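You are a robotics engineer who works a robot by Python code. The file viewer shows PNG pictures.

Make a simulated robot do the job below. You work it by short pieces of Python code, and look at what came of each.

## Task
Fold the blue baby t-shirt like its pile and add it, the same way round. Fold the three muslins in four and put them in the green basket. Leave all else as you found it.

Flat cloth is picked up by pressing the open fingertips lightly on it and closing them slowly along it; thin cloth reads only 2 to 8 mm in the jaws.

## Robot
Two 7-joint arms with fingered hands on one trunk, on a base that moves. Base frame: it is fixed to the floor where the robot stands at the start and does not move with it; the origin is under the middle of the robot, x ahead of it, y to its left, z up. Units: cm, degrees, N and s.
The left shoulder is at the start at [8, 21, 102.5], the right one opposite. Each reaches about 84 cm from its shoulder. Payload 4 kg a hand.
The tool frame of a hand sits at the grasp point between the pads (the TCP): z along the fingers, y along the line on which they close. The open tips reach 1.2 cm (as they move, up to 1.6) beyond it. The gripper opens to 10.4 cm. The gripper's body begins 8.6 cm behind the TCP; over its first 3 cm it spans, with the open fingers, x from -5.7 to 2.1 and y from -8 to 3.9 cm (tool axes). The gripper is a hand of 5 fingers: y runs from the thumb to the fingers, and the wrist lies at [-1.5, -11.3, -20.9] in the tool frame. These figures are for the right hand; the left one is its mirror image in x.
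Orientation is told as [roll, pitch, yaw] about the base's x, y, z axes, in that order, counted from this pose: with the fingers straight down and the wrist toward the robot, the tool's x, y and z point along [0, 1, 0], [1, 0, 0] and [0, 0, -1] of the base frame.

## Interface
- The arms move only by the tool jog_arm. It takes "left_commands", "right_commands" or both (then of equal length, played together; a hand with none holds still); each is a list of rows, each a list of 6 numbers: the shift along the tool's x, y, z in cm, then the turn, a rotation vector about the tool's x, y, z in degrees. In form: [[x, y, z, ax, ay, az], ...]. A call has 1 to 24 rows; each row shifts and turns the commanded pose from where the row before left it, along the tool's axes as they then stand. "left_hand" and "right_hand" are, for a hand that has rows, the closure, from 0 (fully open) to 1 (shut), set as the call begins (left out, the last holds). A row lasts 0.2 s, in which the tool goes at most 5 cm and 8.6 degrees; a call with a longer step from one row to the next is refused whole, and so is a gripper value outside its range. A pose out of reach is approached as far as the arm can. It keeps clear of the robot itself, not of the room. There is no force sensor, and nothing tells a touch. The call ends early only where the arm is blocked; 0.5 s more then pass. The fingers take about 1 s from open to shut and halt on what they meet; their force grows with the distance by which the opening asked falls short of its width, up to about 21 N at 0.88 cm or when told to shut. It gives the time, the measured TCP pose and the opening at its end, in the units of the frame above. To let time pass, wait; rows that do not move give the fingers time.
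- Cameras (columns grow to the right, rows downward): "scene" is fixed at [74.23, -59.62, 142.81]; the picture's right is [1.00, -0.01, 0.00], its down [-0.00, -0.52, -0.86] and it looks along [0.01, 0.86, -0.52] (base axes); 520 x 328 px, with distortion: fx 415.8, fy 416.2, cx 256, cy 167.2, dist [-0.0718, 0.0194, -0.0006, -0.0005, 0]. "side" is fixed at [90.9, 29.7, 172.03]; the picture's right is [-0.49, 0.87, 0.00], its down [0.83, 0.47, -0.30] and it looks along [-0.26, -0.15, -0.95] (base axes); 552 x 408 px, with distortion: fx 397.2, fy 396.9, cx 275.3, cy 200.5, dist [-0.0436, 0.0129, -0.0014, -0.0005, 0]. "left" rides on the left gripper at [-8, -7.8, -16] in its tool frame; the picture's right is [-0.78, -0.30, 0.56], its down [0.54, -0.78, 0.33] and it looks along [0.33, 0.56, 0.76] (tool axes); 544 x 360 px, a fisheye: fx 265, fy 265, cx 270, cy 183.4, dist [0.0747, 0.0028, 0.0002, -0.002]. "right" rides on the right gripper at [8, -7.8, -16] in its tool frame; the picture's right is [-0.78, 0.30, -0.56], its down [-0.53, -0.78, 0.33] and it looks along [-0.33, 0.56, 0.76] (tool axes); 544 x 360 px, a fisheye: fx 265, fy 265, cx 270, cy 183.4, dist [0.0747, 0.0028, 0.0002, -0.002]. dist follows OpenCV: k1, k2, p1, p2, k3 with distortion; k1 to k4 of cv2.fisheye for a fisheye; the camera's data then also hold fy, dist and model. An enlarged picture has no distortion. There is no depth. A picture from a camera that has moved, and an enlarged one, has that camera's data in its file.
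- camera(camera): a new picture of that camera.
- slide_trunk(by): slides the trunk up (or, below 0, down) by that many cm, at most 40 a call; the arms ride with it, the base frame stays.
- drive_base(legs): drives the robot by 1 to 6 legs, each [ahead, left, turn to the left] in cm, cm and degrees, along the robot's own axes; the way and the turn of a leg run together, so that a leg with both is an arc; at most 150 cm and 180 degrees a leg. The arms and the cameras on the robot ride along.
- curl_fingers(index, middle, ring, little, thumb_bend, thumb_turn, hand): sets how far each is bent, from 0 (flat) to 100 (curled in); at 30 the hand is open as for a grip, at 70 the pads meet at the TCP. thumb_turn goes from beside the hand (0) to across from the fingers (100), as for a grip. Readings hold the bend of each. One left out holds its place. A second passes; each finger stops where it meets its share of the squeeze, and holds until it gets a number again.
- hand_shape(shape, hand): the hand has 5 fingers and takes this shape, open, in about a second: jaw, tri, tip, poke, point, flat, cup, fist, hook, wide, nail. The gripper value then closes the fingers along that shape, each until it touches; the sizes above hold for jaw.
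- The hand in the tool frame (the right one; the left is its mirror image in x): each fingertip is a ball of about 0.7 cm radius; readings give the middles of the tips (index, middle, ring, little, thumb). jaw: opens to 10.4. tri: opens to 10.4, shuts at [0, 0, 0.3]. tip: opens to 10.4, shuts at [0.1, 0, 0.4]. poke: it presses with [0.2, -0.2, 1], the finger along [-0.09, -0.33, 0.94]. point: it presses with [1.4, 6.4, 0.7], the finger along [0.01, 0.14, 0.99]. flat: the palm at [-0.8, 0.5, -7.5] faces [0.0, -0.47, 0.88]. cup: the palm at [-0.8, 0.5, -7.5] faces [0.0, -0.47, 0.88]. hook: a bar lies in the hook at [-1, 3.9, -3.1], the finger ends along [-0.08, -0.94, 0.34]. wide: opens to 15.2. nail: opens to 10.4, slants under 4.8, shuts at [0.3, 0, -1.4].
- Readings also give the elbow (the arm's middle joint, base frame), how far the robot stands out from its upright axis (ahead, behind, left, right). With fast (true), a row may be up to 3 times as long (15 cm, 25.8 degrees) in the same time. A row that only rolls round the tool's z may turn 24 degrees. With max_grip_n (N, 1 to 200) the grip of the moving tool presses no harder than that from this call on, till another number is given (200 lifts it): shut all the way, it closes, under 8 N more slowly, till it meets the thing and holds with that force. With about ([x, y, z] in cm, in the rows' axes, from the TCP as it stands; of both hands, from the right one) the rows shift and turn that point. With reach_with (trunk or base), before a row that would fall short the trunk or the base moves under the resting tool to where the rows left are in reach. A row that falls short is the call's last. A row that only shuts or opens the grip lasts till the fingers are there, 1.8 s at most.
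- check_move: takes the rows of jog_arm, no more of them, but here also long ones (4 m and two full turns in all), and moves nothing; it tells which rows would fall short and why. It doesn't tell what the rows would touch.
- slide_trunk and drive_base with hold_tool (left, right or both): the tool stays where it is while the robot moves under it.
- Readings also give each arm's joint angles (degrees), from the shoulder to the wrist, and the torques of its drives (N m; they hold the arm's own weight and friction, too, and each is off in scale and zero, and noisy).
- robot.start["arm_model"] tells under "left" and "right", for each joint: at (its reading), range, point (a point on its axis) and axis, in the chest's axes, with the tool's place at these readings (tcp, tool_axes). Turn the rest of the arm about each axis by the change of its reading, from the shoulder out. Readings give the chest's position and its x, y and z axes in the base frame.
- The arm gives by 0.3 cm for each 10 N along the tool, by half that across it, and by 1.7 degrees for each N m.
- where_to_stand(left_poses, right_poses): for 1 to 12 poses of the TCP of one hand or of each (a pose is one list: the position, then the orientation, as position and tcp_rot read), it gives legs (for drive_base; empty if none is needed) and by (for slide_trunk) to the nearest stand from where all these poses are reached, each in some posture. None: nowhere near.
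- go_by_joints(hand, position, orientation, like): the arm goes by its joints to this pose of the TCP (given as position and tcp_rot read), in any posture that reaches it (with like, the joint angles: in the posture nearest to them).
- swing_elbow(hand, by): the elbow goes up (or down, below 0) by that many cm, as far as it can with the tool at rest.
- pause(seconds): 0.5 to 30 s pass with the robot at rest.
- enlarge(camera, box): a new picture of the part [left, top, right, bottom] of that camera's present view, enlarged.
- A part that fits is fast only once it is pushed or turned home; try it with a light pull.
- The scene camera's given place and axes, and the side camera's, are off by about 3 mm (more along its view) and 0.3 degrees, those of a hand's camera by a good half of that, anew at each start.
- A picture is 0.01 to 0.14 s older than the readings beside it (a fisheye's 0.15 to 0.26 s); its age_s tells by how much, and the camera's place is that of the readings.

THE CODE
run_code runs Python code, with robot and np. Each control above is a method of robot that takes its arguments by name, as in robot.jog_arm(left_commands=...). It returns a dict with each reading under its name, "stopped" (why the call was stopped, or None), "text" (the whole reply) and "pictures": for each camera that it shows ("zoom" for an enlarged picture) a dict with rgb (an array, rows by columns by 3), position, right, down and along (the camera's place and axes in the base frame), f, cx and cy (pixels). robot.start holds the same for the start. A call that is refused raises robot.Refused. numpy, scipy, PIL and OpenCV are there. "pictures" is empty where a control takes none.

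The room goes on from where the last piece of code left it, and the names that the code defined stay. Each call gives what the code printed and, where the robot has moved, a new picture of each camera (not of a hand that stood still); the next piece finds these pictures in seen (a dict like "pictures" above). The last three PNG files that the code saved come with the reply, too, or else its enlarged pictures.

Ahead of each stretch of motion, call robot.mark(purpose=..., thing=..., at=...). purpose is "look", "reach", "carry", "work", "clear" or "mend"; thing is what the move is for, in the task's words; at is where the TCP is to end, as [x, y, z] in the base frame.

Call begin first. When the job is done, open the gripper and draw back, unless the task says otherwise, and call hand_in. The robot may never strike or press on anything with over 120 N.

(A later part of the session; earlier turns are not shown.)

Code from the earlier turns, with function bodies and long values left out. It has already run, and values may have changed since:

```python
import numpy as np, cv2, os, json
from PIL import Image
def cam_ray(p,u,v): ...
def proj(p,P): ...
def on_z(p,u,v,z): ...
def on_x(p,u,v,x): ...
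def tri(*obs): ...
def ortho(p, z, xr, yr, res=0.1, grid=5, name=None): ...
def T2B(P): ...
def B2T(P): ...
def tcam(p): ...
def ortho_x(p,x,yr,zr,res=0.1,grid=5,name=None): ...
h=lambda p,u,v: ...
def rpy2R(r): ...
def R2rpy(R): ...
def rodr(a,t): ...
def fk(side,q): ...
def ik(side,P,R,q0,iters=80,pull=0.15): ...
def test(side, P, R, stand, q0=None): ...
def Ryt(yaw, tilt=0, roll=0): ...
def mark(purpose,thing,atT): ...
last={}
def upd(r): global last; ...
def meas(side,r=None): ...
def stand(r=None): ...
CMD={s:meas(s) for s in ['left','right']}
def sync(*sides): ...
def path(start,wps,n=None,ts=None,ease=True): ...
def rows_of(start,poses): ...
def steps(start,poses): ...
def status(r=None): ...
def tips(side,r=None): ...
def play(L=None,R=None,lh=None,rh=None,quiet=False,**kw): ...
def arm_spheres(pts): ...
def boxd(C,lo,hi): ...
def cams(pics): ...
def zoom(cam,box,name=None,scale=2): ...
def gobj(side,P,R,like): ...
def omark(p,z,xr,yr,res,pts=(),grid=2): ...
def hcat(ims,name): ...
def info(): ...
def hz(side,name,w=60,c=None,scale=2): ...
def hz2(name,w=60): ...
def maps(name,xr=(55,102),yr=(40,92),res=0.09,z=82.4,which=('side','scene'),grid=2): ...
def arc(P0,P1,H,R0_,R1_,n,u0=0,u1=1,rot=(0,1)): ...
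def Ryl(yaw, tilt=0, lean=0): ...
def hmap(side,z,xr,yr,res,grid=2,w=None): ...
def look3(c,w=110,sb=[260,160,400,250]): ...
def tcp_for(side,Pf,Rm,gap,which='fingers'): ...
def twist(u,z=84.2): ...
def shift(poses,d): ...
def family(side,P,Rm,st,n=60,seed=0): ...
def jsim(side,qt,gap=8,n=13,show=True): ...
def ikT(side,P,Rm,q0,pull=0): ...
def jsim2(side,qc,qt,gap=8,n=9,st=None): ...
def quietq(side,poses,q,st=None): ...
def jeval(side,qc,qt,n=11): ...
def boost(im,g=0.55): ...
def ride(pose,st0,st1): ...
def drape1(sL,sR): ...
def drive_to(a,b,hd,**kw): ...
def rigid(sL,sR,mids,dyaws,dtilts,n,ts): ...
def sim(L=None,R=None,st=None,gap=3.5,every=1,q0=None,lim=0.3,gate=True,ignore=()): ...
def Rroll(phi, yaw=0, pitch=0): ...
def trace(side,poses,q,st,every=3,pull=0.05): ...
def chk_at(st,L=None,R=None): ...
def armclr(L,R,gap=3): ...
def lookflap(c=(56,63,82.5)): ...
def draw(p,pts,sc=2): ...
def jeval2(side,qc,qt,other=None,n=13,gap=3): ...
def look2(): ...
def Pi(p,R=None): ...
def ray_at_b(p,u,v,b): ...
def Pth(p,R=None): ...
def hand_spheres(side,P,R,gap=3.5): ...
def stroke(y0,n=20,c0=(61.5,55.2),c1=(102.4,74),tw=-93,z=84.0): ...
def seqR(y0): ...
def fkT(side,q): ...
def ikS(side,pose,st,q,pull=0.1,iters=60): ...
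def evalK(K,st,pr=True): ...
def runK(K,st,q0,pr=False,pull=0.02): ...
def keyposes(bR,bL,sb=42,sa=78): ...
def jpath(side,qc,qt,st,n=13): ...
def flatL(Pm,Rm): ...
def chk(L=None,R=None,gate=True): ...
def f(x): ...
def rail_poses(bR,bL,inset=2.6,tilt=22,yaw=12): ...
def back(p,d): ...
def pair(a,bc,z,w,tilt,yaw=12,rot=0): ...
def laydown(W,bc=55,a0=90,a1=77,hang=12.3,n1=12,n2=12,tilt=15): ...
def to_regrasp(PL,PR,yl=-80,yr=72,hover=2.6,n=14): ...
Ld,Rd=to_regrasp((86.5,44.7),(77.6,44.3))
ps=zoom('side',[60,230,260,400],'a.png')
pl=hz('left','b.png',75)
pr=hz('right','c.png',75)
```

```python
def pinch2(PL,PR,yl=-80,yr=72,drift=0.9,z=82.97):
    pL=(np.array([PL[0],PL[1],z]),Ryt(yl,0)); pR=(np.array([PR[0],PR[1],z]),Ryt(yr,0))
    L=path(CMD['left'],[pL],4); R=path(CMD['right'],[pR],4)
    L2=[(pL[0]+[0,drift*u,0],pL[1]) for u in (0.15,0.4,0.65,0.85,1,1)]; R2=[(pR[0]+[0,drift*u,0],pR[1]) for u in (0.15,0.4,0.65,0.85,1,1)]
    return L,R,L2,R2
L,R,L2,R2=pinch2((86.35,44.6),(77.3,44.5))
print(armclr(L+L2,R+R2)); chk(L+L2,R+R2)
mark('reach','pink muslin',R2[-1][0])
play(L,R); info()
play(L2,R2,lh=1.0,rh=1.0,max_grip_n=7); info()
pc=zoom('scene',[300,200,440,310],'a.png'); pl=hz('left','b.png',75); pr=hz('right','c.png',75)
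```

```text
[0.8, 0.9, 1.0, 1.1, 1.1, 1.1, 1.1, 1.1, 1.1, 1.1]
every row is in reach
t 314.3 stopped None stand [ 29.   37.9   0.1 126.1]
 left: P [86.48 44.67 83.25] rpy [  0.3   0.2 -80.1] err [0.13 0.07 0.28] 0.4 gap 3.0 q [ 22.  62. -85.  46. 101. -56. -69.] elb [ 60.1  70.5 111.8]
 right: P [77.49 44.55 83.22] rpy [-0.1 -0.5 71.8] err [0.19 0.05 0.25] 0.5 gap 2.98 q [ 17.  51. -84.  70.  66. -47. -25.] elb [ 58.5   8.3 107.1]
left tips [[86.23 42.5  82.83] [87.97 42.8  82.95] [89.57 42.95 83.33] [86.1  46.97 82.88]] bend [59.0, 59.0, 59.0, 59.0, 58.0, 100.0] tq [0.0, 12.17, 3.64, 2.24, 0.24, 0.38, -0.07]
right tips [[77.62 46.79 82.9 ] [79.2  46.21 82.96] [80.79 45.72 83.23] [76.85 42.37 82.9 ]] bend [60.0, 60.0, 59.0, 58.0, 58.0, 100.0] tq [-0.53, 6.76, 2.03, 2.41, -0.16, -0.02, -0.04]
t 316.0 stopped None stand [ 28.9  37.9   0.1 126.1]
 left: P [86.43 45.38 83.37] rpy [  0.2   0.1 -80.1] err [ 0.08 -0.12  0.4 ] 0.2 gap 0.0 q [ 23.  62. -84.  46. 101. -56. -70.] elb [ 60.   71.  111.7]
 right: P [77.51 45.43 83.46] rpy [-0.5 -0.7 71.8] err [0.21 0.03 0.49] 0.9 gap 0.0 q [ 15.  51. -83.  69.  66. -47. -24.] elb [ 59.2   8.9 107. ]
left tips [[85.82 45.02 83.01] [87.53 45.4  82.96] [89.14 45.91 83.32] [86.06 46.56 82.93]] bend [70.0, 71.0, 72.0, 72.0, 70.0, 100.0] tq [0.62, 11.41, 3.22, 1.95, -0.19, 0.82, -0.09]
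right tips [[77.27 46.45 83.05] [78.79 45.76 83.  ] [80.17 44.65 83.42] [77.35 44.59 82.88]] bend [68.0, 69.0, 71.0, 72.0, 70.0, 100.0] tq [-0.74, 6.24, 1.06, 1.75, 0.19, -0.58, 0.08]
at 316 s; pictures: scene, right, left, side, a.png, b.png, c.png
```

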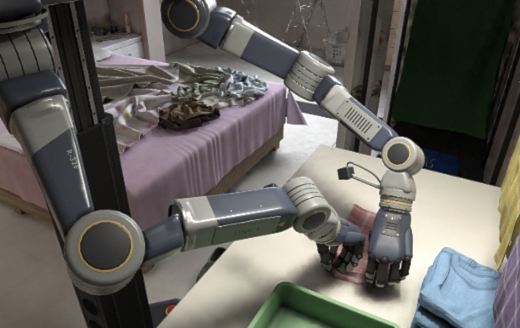

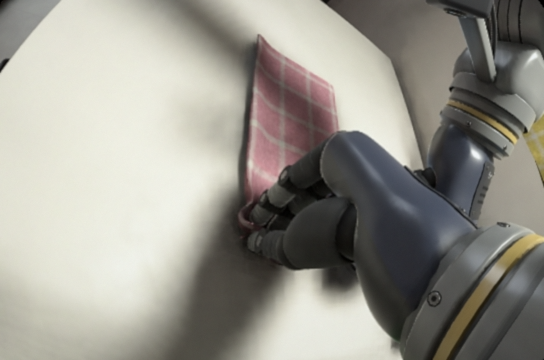

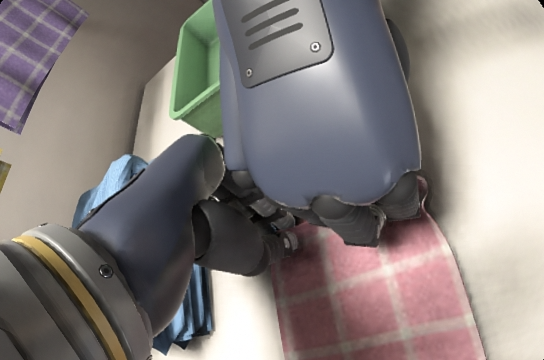

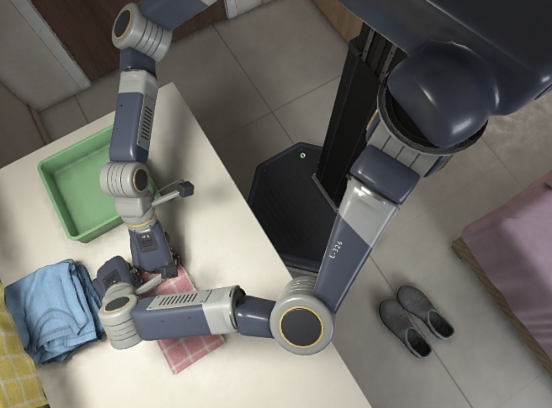

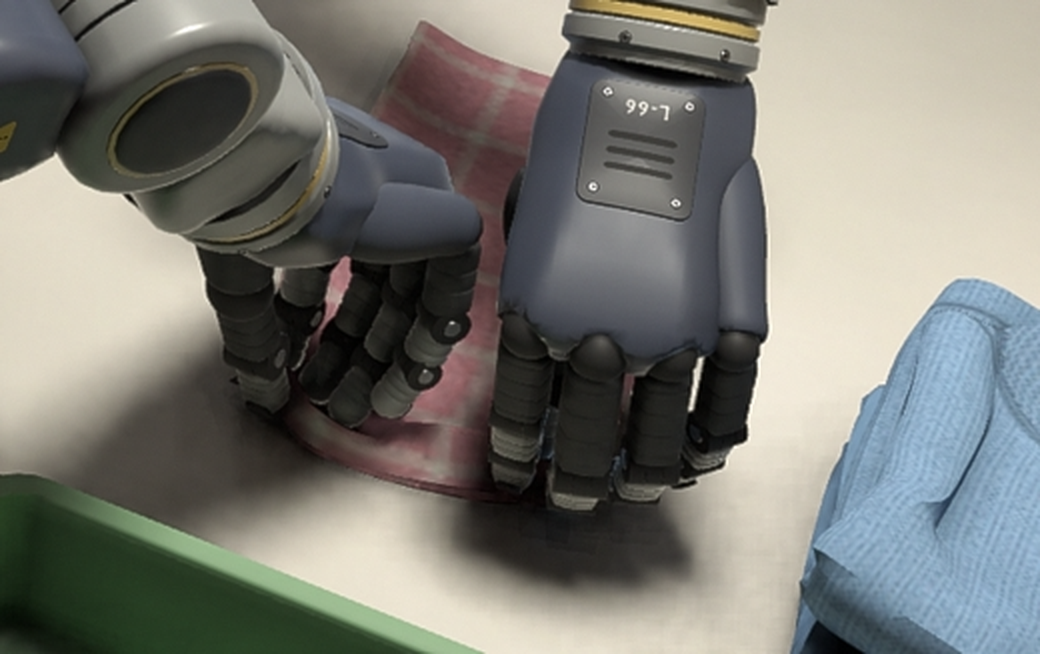

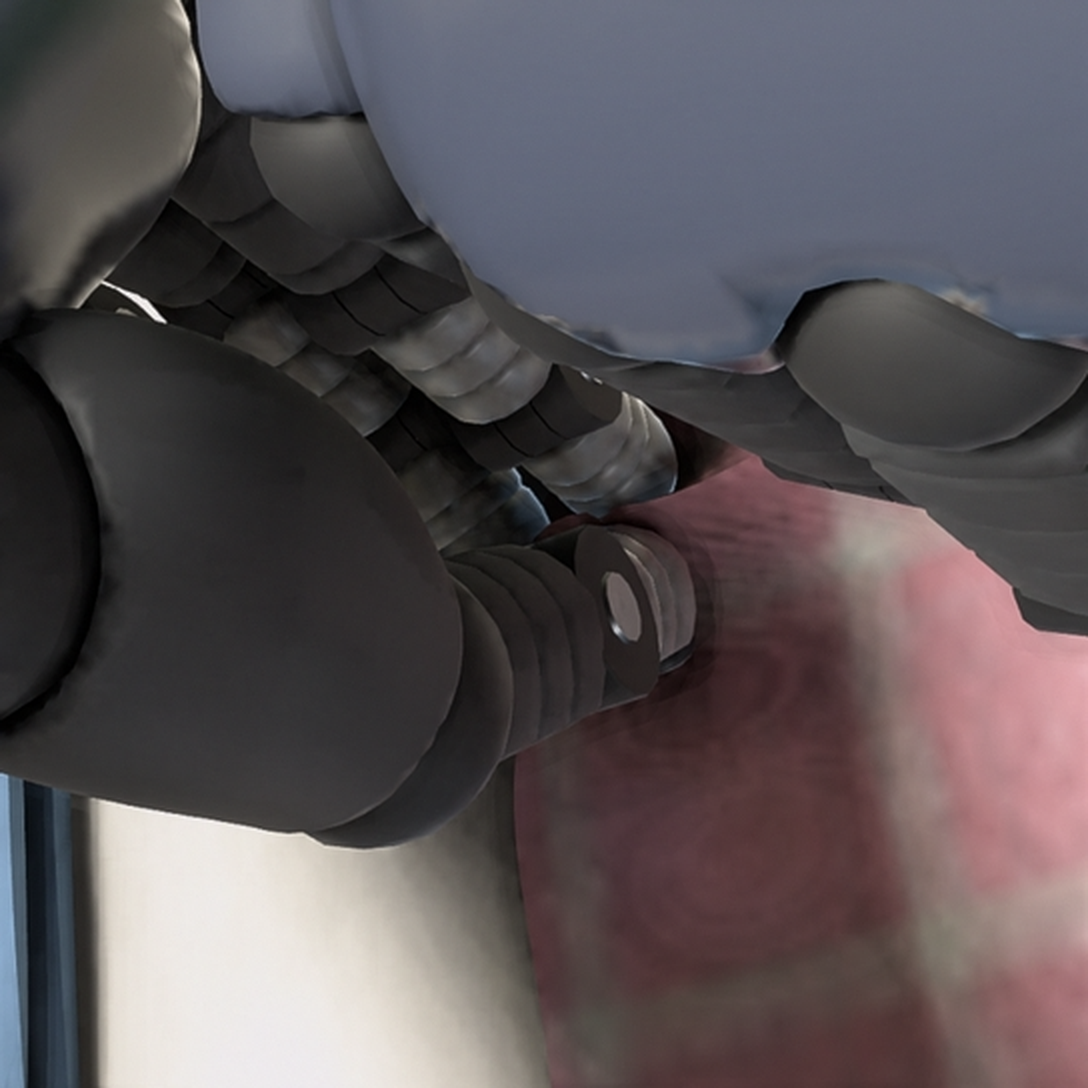

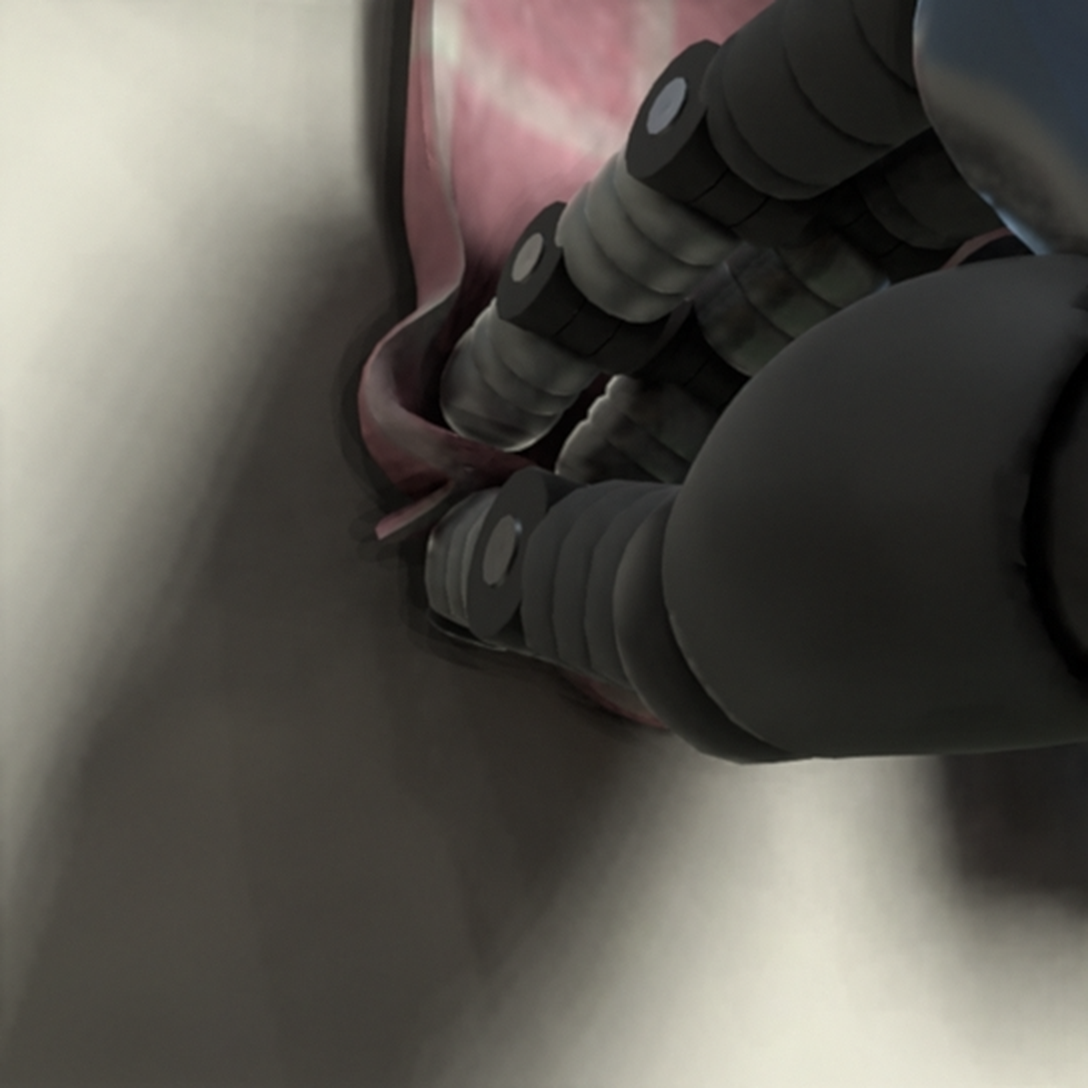

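```python
def edge(b,z,tl,tr,aL,aR,yl=-80,yr=72): return (np.array([aL,b,z],float),Ryt(yl,tl)),(np.array([aR,b,z],float),Ryt(yr,tr))
aL,aR=CMD['left'][0][0],CMD['right'][0][0]
w=[edge(45.5,85.5,0,0,aL,aR),edge(46,93,7,7,aL,aR),edge(45,103,15,17,aL,aR),edge(41,111,20,25,aL,aR)]
Le=path(CMD['left'],[x[0] for x in w],14); Re=path(CMD['right'],[x[1] for x in w],14)
print(steps(CMD['left'],Le),armclr(Le,Re,0))
sim(Le,Re,gap=0); chk(Le,Re)
mark('carry','pink muslin',Re[-1][0])
play(Le,Re,lh=1.0,rh=1.0,max_grip_n=14)
pc=zoom('scene',[290,100,520,300],'a.png'); pl=hz('left','b.png',130); pr=hz('right','c.png',130)
```

```text
(np.float64(2.69), np.float64(2.25)) [1.0, 1.0, 1.0, 0.9, 0.9, 1.0, 1.2, 1.5, 1.8, 1.8, 1.8, 1.8, 1.8, 1.8]
{'left table': (4.3, 0), 'left pile': (2.5, 0), 'left basket': (7.9, 1), 'right table': (4.3, 0), 'right basket': (6.2, 0), 'arms': (0.9, 3)} {'left': array([ 27.,  71., -57.,  66., 102., -73., -51.]), 'right': array([ 33.,  59., -62.,  97.,  83., -60., -23.])}
every row is in reach
t 319.5 stopped None stand [ 29.2  37.8   0.1 126.2]
 left: P [ 86.43  40.89 111.13] rpy [  0.  -20.  -80.1] err [ 0.08 -0.11  0.13] 0.1 gap 0.0 q [ 31.  78. -69.  68. 113. -66. -53.] elb [ 60.7  75.2 119.2]
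 right: P [ 77.44  40.85 110.84] rpy [ -0.2 -25.1  72. ] err [ 0.14 -0.15 -0.16] 0.2 gap 0.0 q [ 35.  61. -64.  99.  84. -58. -23.] elb [ 57.1   0.7 111.2]
at 321 s; pictures: scene, right, left, side, a.png, b.png, c.png
```

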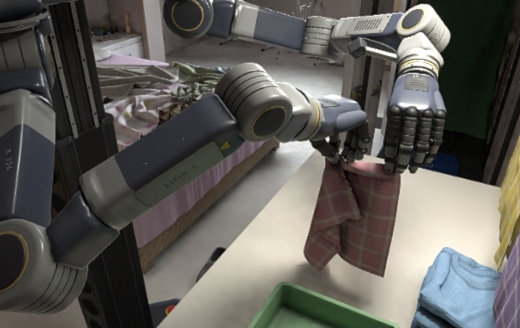

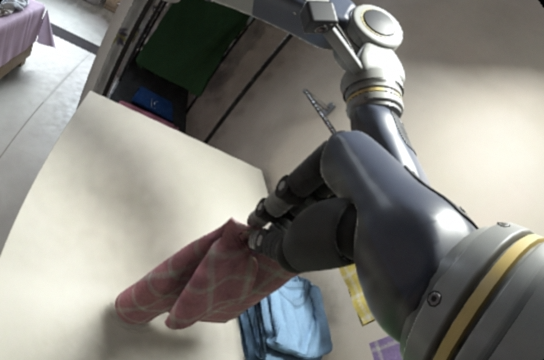

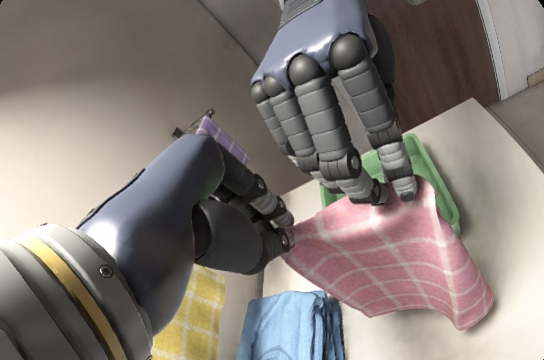

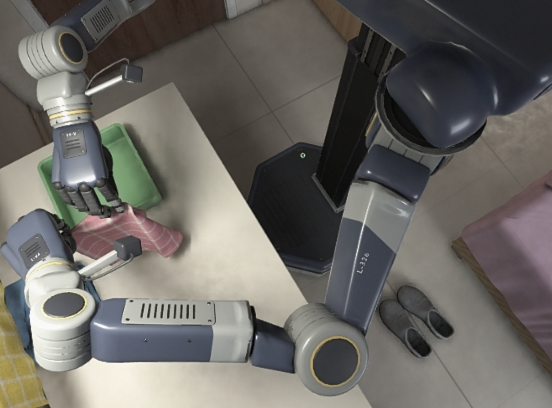

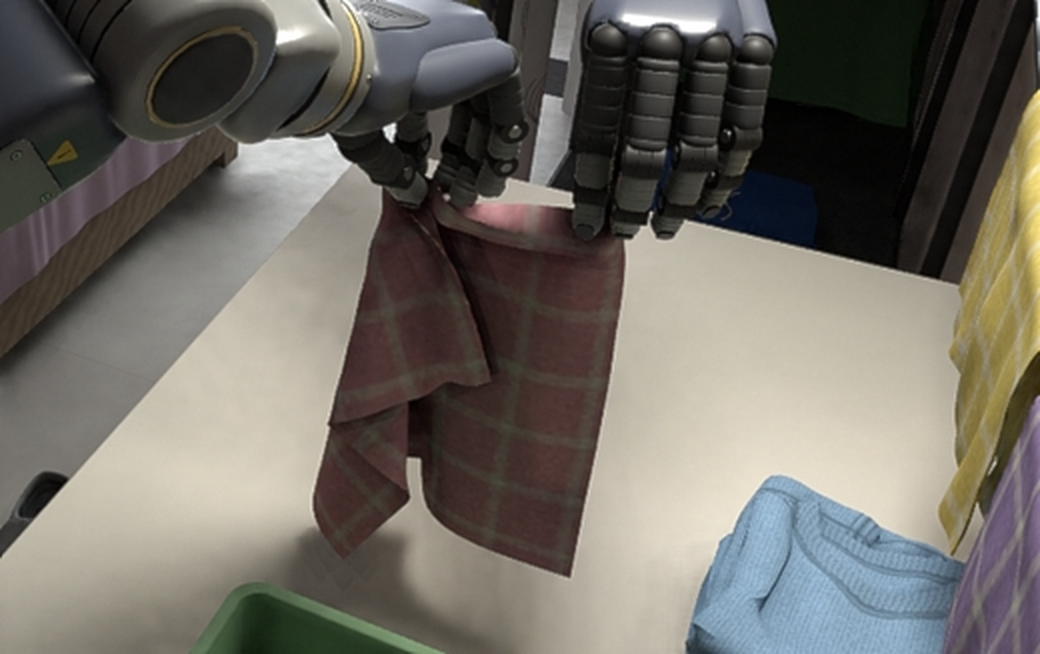

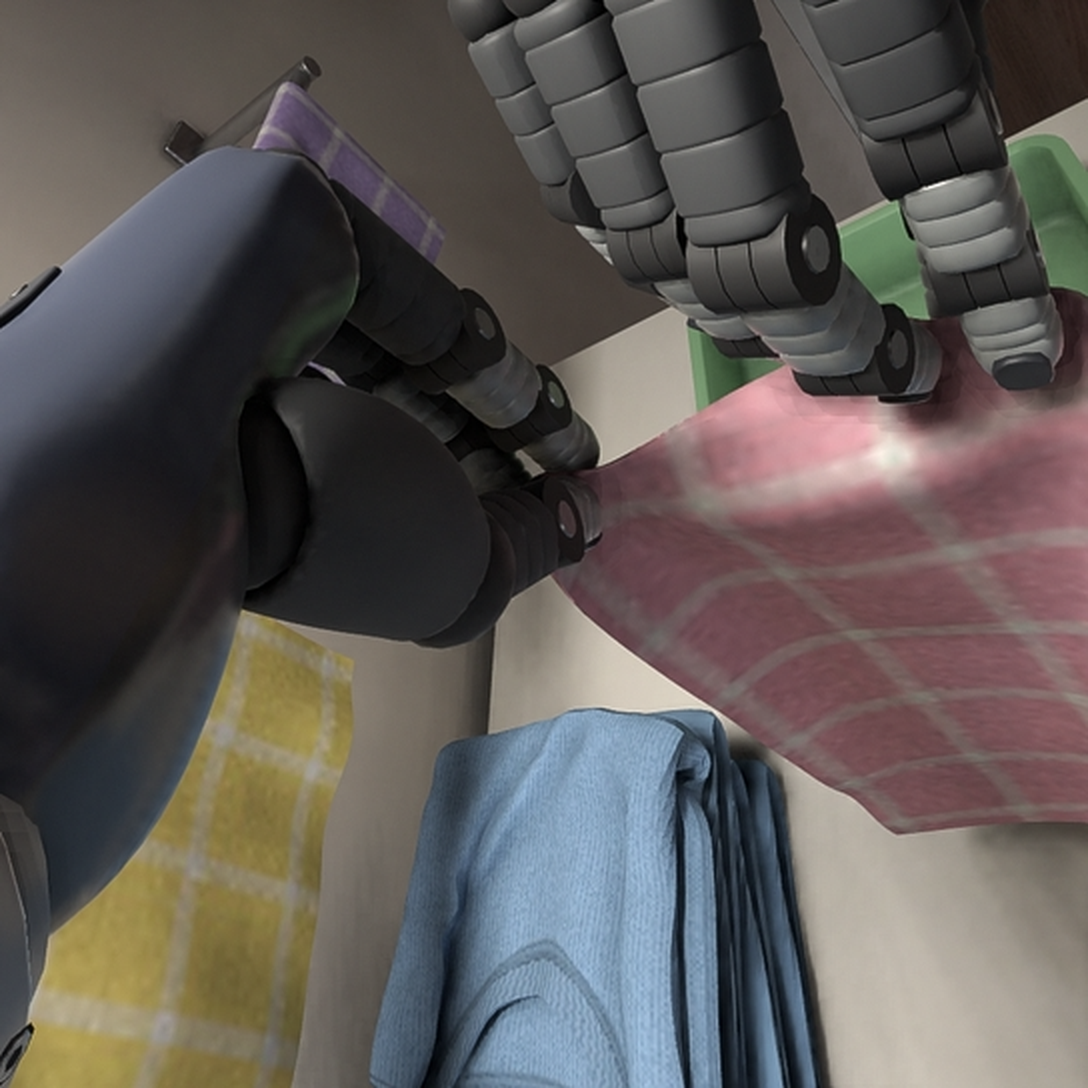

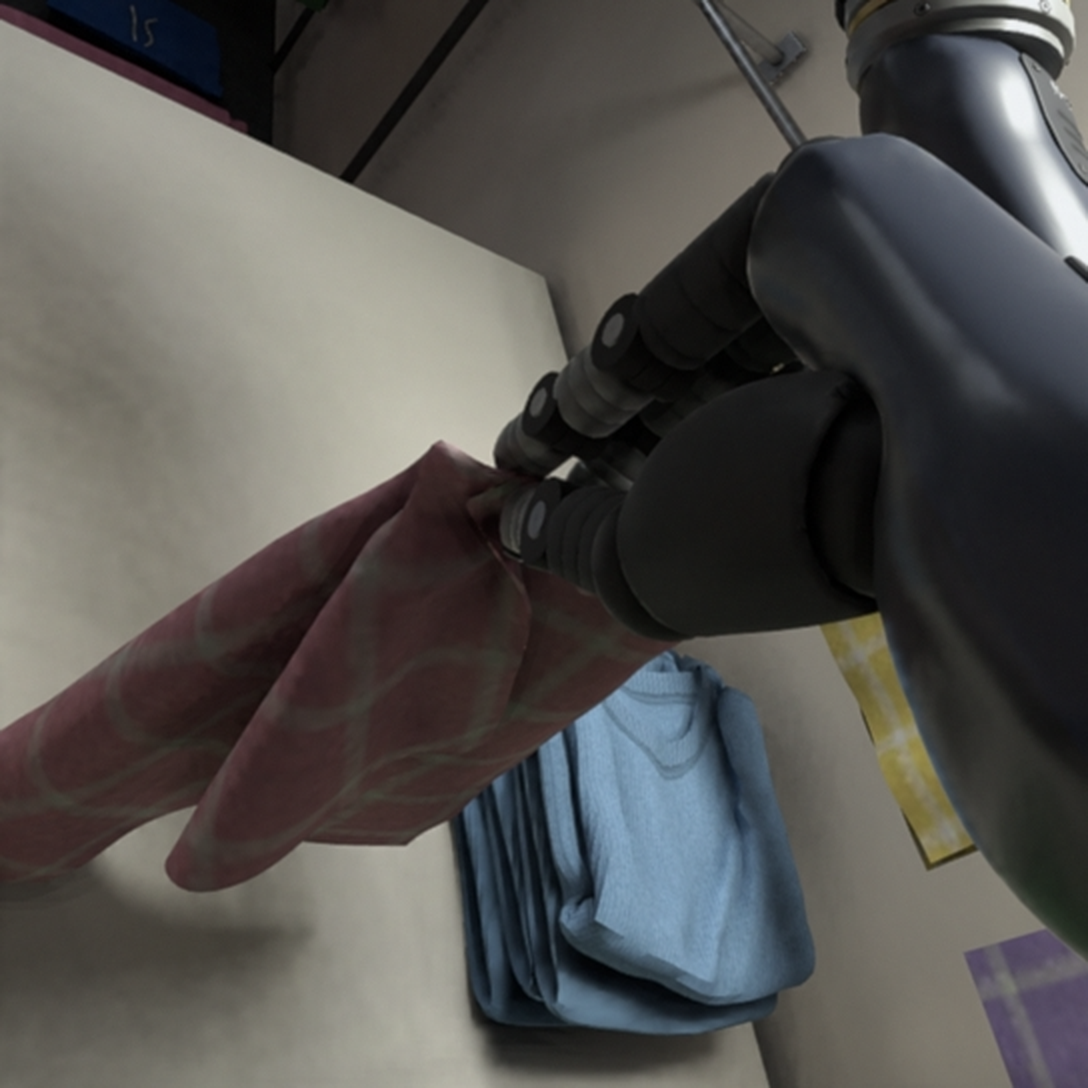

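```python
eL=(np.array([86,61,120.]),Ryt(-22,28)); eR=(np.array([81,41,102.]),Ryl(25,15,45))
l0,r0=CMD['left'],CMD['right']
Lf=[l0,(l0[0]+[0,0.3,0.2],l0[1])]; Rf_=[r0,(r0[0]+[0,-0.3,0.6],r0[1])]
Lf+=path(Lf[-1],[((87,49,115),Ryt(-62,23)),eL],15); Rf_+=path(Rf_[-1],[((77,37.5,111.5),Ryl(62,24,8)),((78.5,38,106),Ryl(42,19,28)),eR],15)
print(steps(CMD['left'],Lf),steps(CMD['right'],Rf_),armclr(Lf,Rf_,5))
sim(Lf,Rf_,gap=5); chk(Lf,Rf_)
q=trace('right',Rf_+path(eR,[((85,58,96),Ryl(10,10,70)),((85,40,112),Ryt(15,25))],16),np.array(last['right_joint angles']),stand(),4,pull=0.01)
q=trace('left',Lf,np.array(last['left_joint angles']),stand(),4,pull=0.01)
```

```text
(np.float64(1.9), np.float64(5.01)) (np.float64(1.5), np.float64(5.2)) [1.7, 1.7, 1.9, 2.9, 5.1, 7.0, 8.7, 10.6, 12.5, 14.4, 16.4, 18.1, 19.6, 20.8, 21.7, 22.5, 22.9]
{'arms': (1.7, 1)} {'left': array([ 62.,  72., -58., 104.,  67., -60.,   9.]), 'right': array([ 42.,  18., -65., 100.,  47., -33.,  12.])}
every row is in reach
   r 0 [ 77.3  41.  111. ] q [ 34.  61. -65.  98.  84. -58. -23.] mg 49 err 0.0 elb [ 57.   1. 111.] wr [ 73.  22. 125.]
   r 4 [ 77.   37.8 111.5] q [ 43.  56. -65. 105.  81. -56. -18.] mg 42 err 0.0 elb [ 54.  -1. 109.] wr [ 70.  19. 124.]
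   r 8 [ 77.7  37.7 108.6] q [ 49.  41. -70. 109.  67. -47.  -7.] mg 38 err 0.0 elb [ 48.   1. 103.] wr [ 68.  18. 118.]
   r 12 [ 79.4  38.8 104.2] q [ 51.  25. -72. 105.  55. -38.   2.] mg 42 err 0.0 elb [43.  6. 99.] wr [ 66.  20. 112.]
   r 16 [ 81.  41. 102.] q [ 44.  20. -68. 100.  47. -32.  14.] mg 47 err 0.0 elb [42.  9. 98.] wr [ 67.  23. 108.]
   r 20 [84.2 54.8 97. ] q [ -1.  25. -44.  73.  26. -10.  49.] mg 71 err 0.0 elb [48. 16. 98.] wr [ 70.  36. 101.]
   r 24 [85.  57.7 96.9] q [-27.  26. -14.  71.   4. -22.  54.] mg 69 err 0.0 elb [47. 21. 98.] wr [ 70.  41. 104.]
   r 28 [ 85.   51.6 103.5] q [-25.  32. -17.  88.  -9. -57.  41.] mg 58 err 0.0 elb [ 50.  22. 100.] wr [ 68.  40. 116.]
   r 32 [ 85.  40. 112.] q [-16.  40. -17. 102.  -7. -82.  18.] mg 33 err 0.0 elb [ 54.  21. 102.] wr [ 67.  34. 126.]
   l 0 [ 86.4  41.  111. ] q [ 31.  77. -69.  67. 113. -66. -53.] mg 47 err 0.0 elb [ 61.  75. 119.] wr [ 85.  59. 127.]
   l 4 [ 86.8  45.2 113.2] q [ 39.  78. -68.  73. 111. -63. -46.] mg 46 err 0.0 elb [ 58.  78. 119.] wr [ 82.  63. 129.]
   l 8 [ 87.   52.  116.3] q [ 52.  79. -68.  85. 104. -55. -29.] mg 45 err 0.0 elb [ 53.  83. 120.] wr [ 77.  68. 131.]
   l 12 [ 86.6  57.9 118.9] q [ 64.  83. -71.  97.  90. -47.  -5.] mg 41 err 0.0 elb [ 48.  86. 122.] wr [ 71.  70. 133.]
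   l 16 [ 86.  61. 120.] q [ 69.  86. -72. 104.  75. -45.  16.] mg 38 err 0.0 elb [ 46.  87. 124.] wr [ 68.  70. 133.]
at 323 s; pictures: scene, side
```

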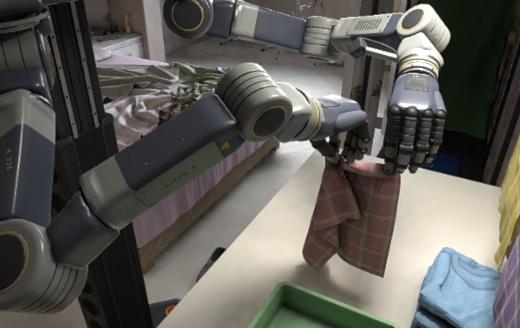

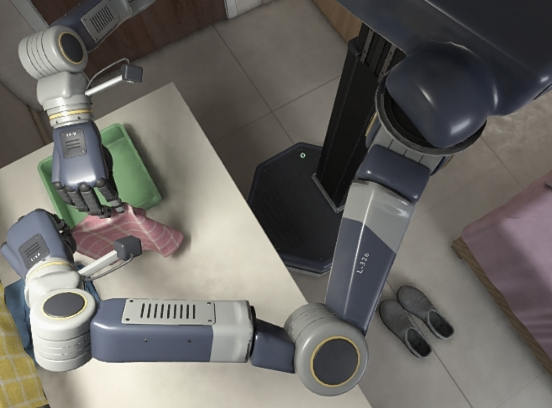

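```python
mark('mend','pink muslin',eL[0])
play(Lf,Rf_,lh=1.0,rh=0.5,max_grip_n=16)
pc=zoom('scene',[320,30,520,260],'a.png'); pl=hz('left','b.png',130)
pr=tcam(robot.camera(camera='right')['pictures']['right']); Image.fromarray(pr['rgb']).resize((1088,720),Image.LANCZOS).save('c.png')
```

```text
t 328.0 stopped None stand [ 29.2  38.    0.1 126.1]
 left: P [ 85.94  61.12 120.02] rpy [ -0.1 -28.2 -22. ] err [-0.06  0.12  0.02] 0.2 gap 0.0 q [ 70.  90. -74. 104.  77. -42.  18.] elb [ 45.   87.8 125.6]
 right: P [ 81.07  41.06 101.82] rpy [ 46.3 -28.2   7. ] err [ 0.07  0.06 -0.18] 0.3 gap 5.19 q [ 44.  20. -68. 101.  47. -32.  14.] elb [42.4  8.7 97.7]
at 329 s; pictures: scene, right, left, side, a.png, b.png, c.png
```

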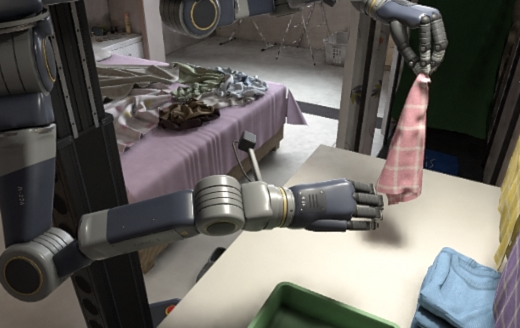

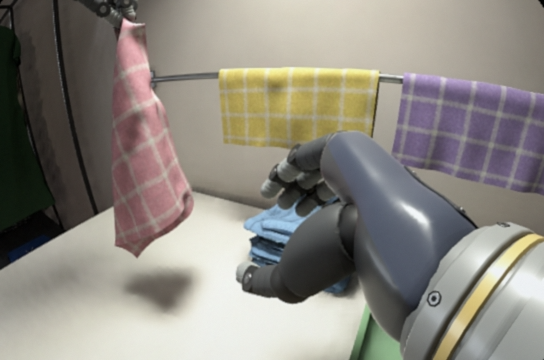

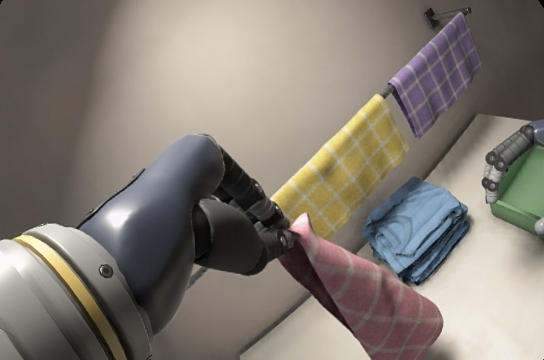

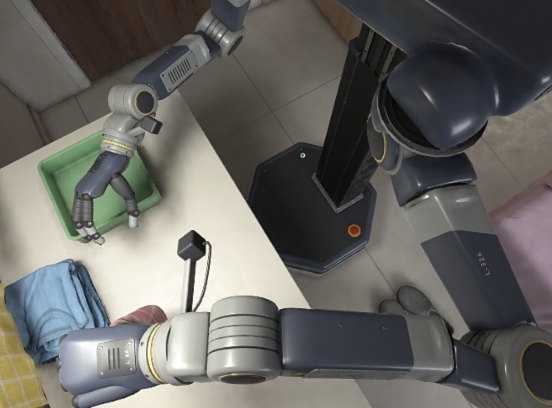

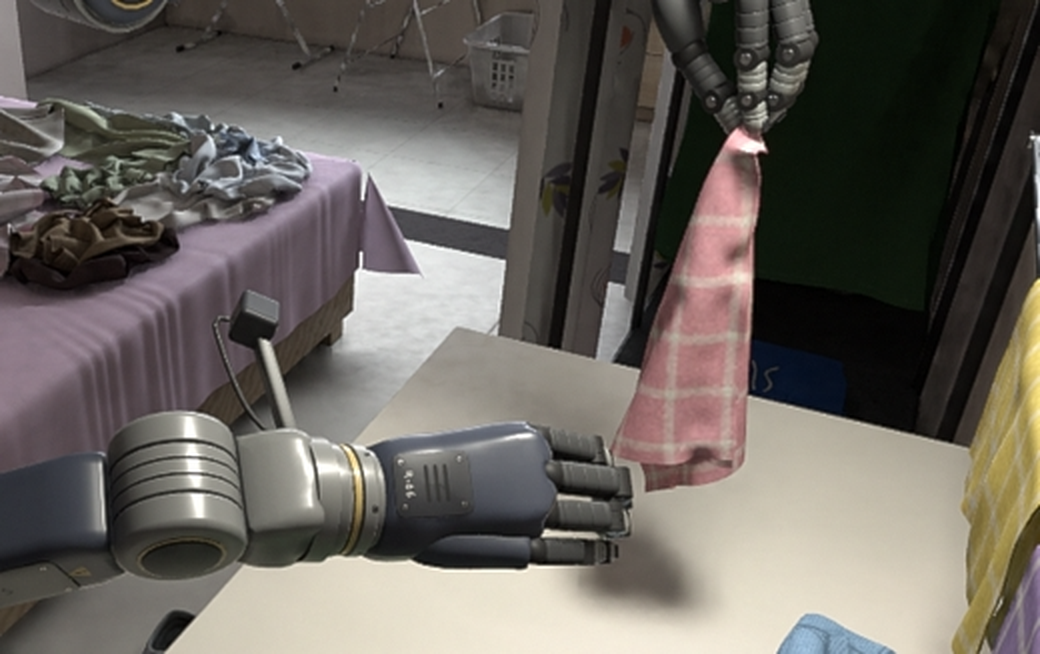

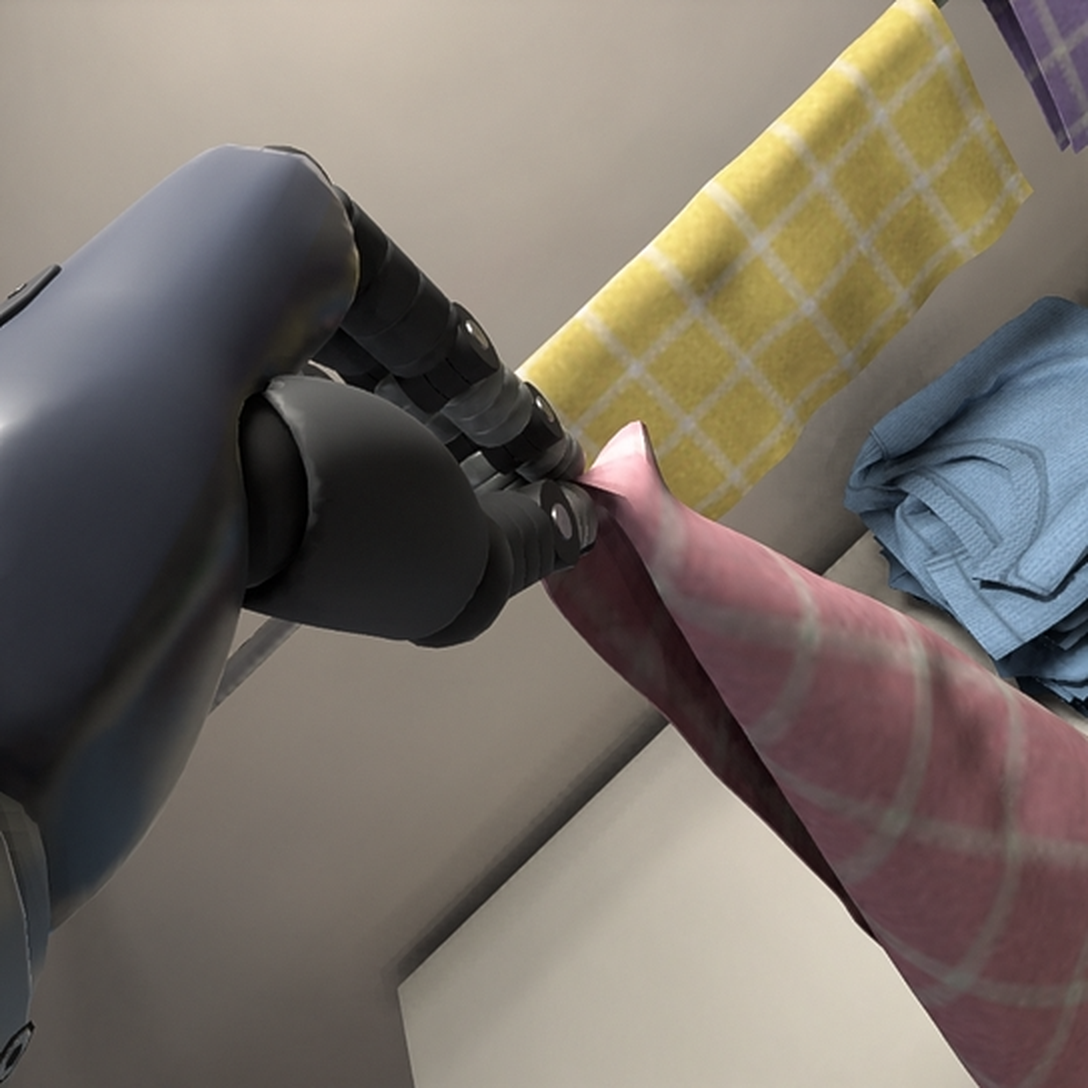

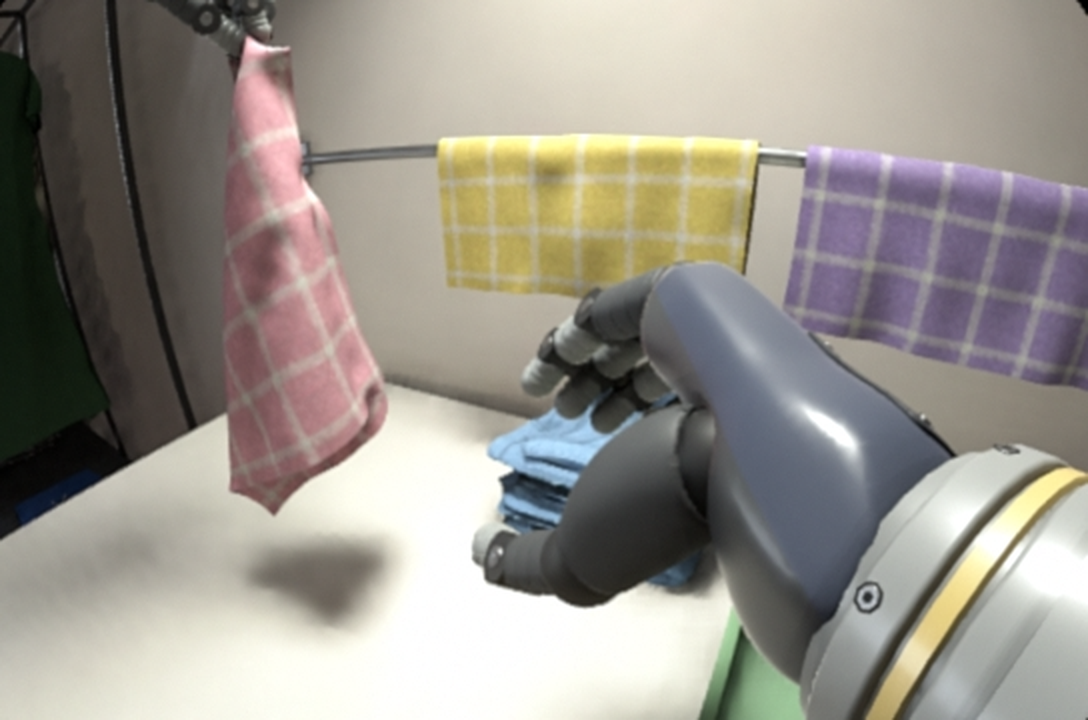

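```python
pr=zoom('right',[70,110,230,270],'a.png'); pc=zoom('scene',[350,140,460,220],'b.png')
p_=tcam(robot.camera(camera='left')['pictures']['left']); Image.fromarray(p_['rgb'][160:,220:]).resize((1296,800),Image.LANCZOS).save('c.png'); plf=p_
```

```text
at 330 s; pictures: a.png, b.png, c.png
```

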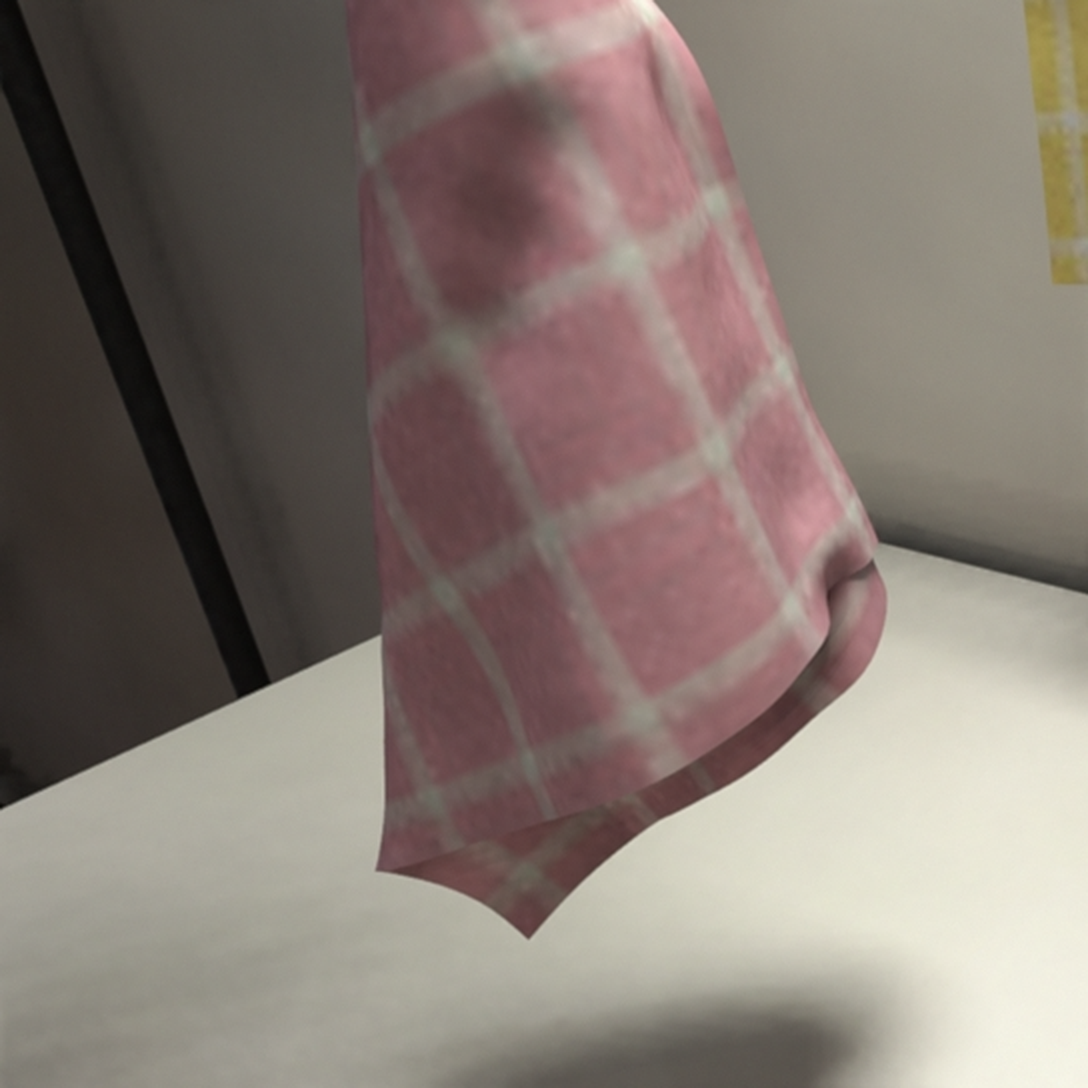

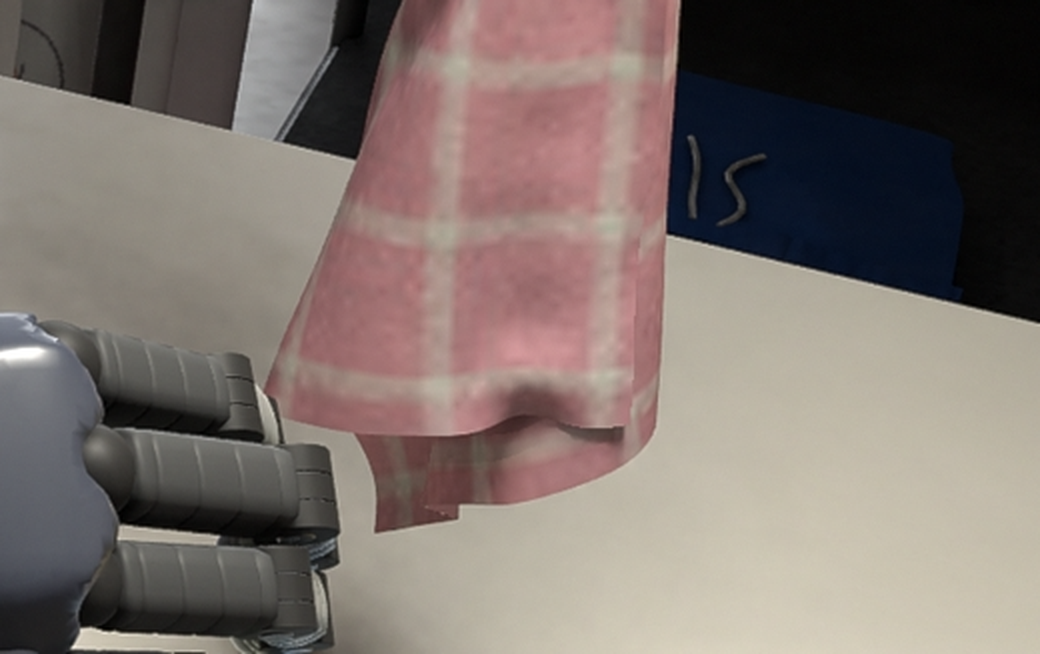

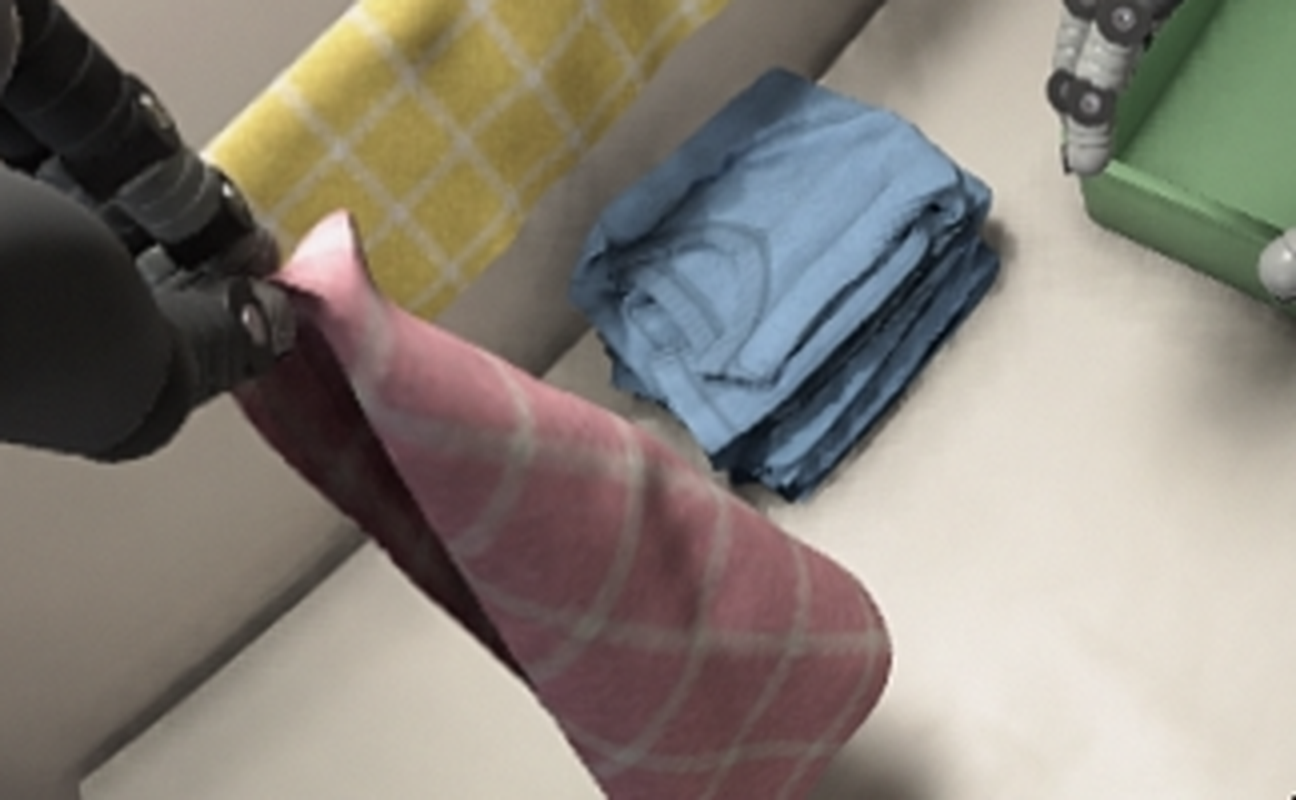

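```python
for nm,a_,b_ in [('tip low',(528,938),(375,531)),('tip low b',(528,938),(458,518)),('tip left',(378,870),(268,400)),('tip left b',(378,870),(375,531)),('tip left c',(378,870),(425,507)),('corner right',(876,558),(630,426)),('x1',(852,512),(604,383)),('x2',(790,607),(440,393)),('x3',(640,717),(290,372)),('x4',(716,455),(440,235)),('x5',(785,372),(608,226)),('x6',(622,265),(455,65))]:
    print(nm,tri(h(pr,*a_),h(pc,*b_)))
print(pr['position'],meas('left')[0])
```

```text
tip low (array([83.7, 65.4, 86.9]), [0.14, 0.14])
tip low b (array([85.3, 68.7, 85.1]), [0.52, 0.52])
tip left (array([80.5, 64.1, 91.5]), [0.57, 0.57])
tip left b (array([83.2, 69.6, 86.2]), [1.94, 1.94])
tip left c (array([84.2, 72.2, 85. ]), [1.41, 1.41])
corner right (array([90. , 57.2, 97.3]), [0.04, 0.04])
x1 (array([89.2, 56.8, 98.8]), [0.17, 0.17])
x2 (array([85.8, 55.4, 98.2]), [0.19, 0.19])
x3 (array([82.2, 56. , 97.3]), [0.21, 0.21])
x4 (array([ 85. ,  55.8, 102. ]), [0.09, 0.09])
x5 (array([ 88.4,  57.4, 102.5]), [0.09, 0.09])
x6 (array([ 84.5,  56.7, 106. ]), [0.06, 0.06])
[ 67.1  33.3 112.9] [ 85.9  61.1 120. ]
at 330 s; pictures: none, as the robot has not moved
```

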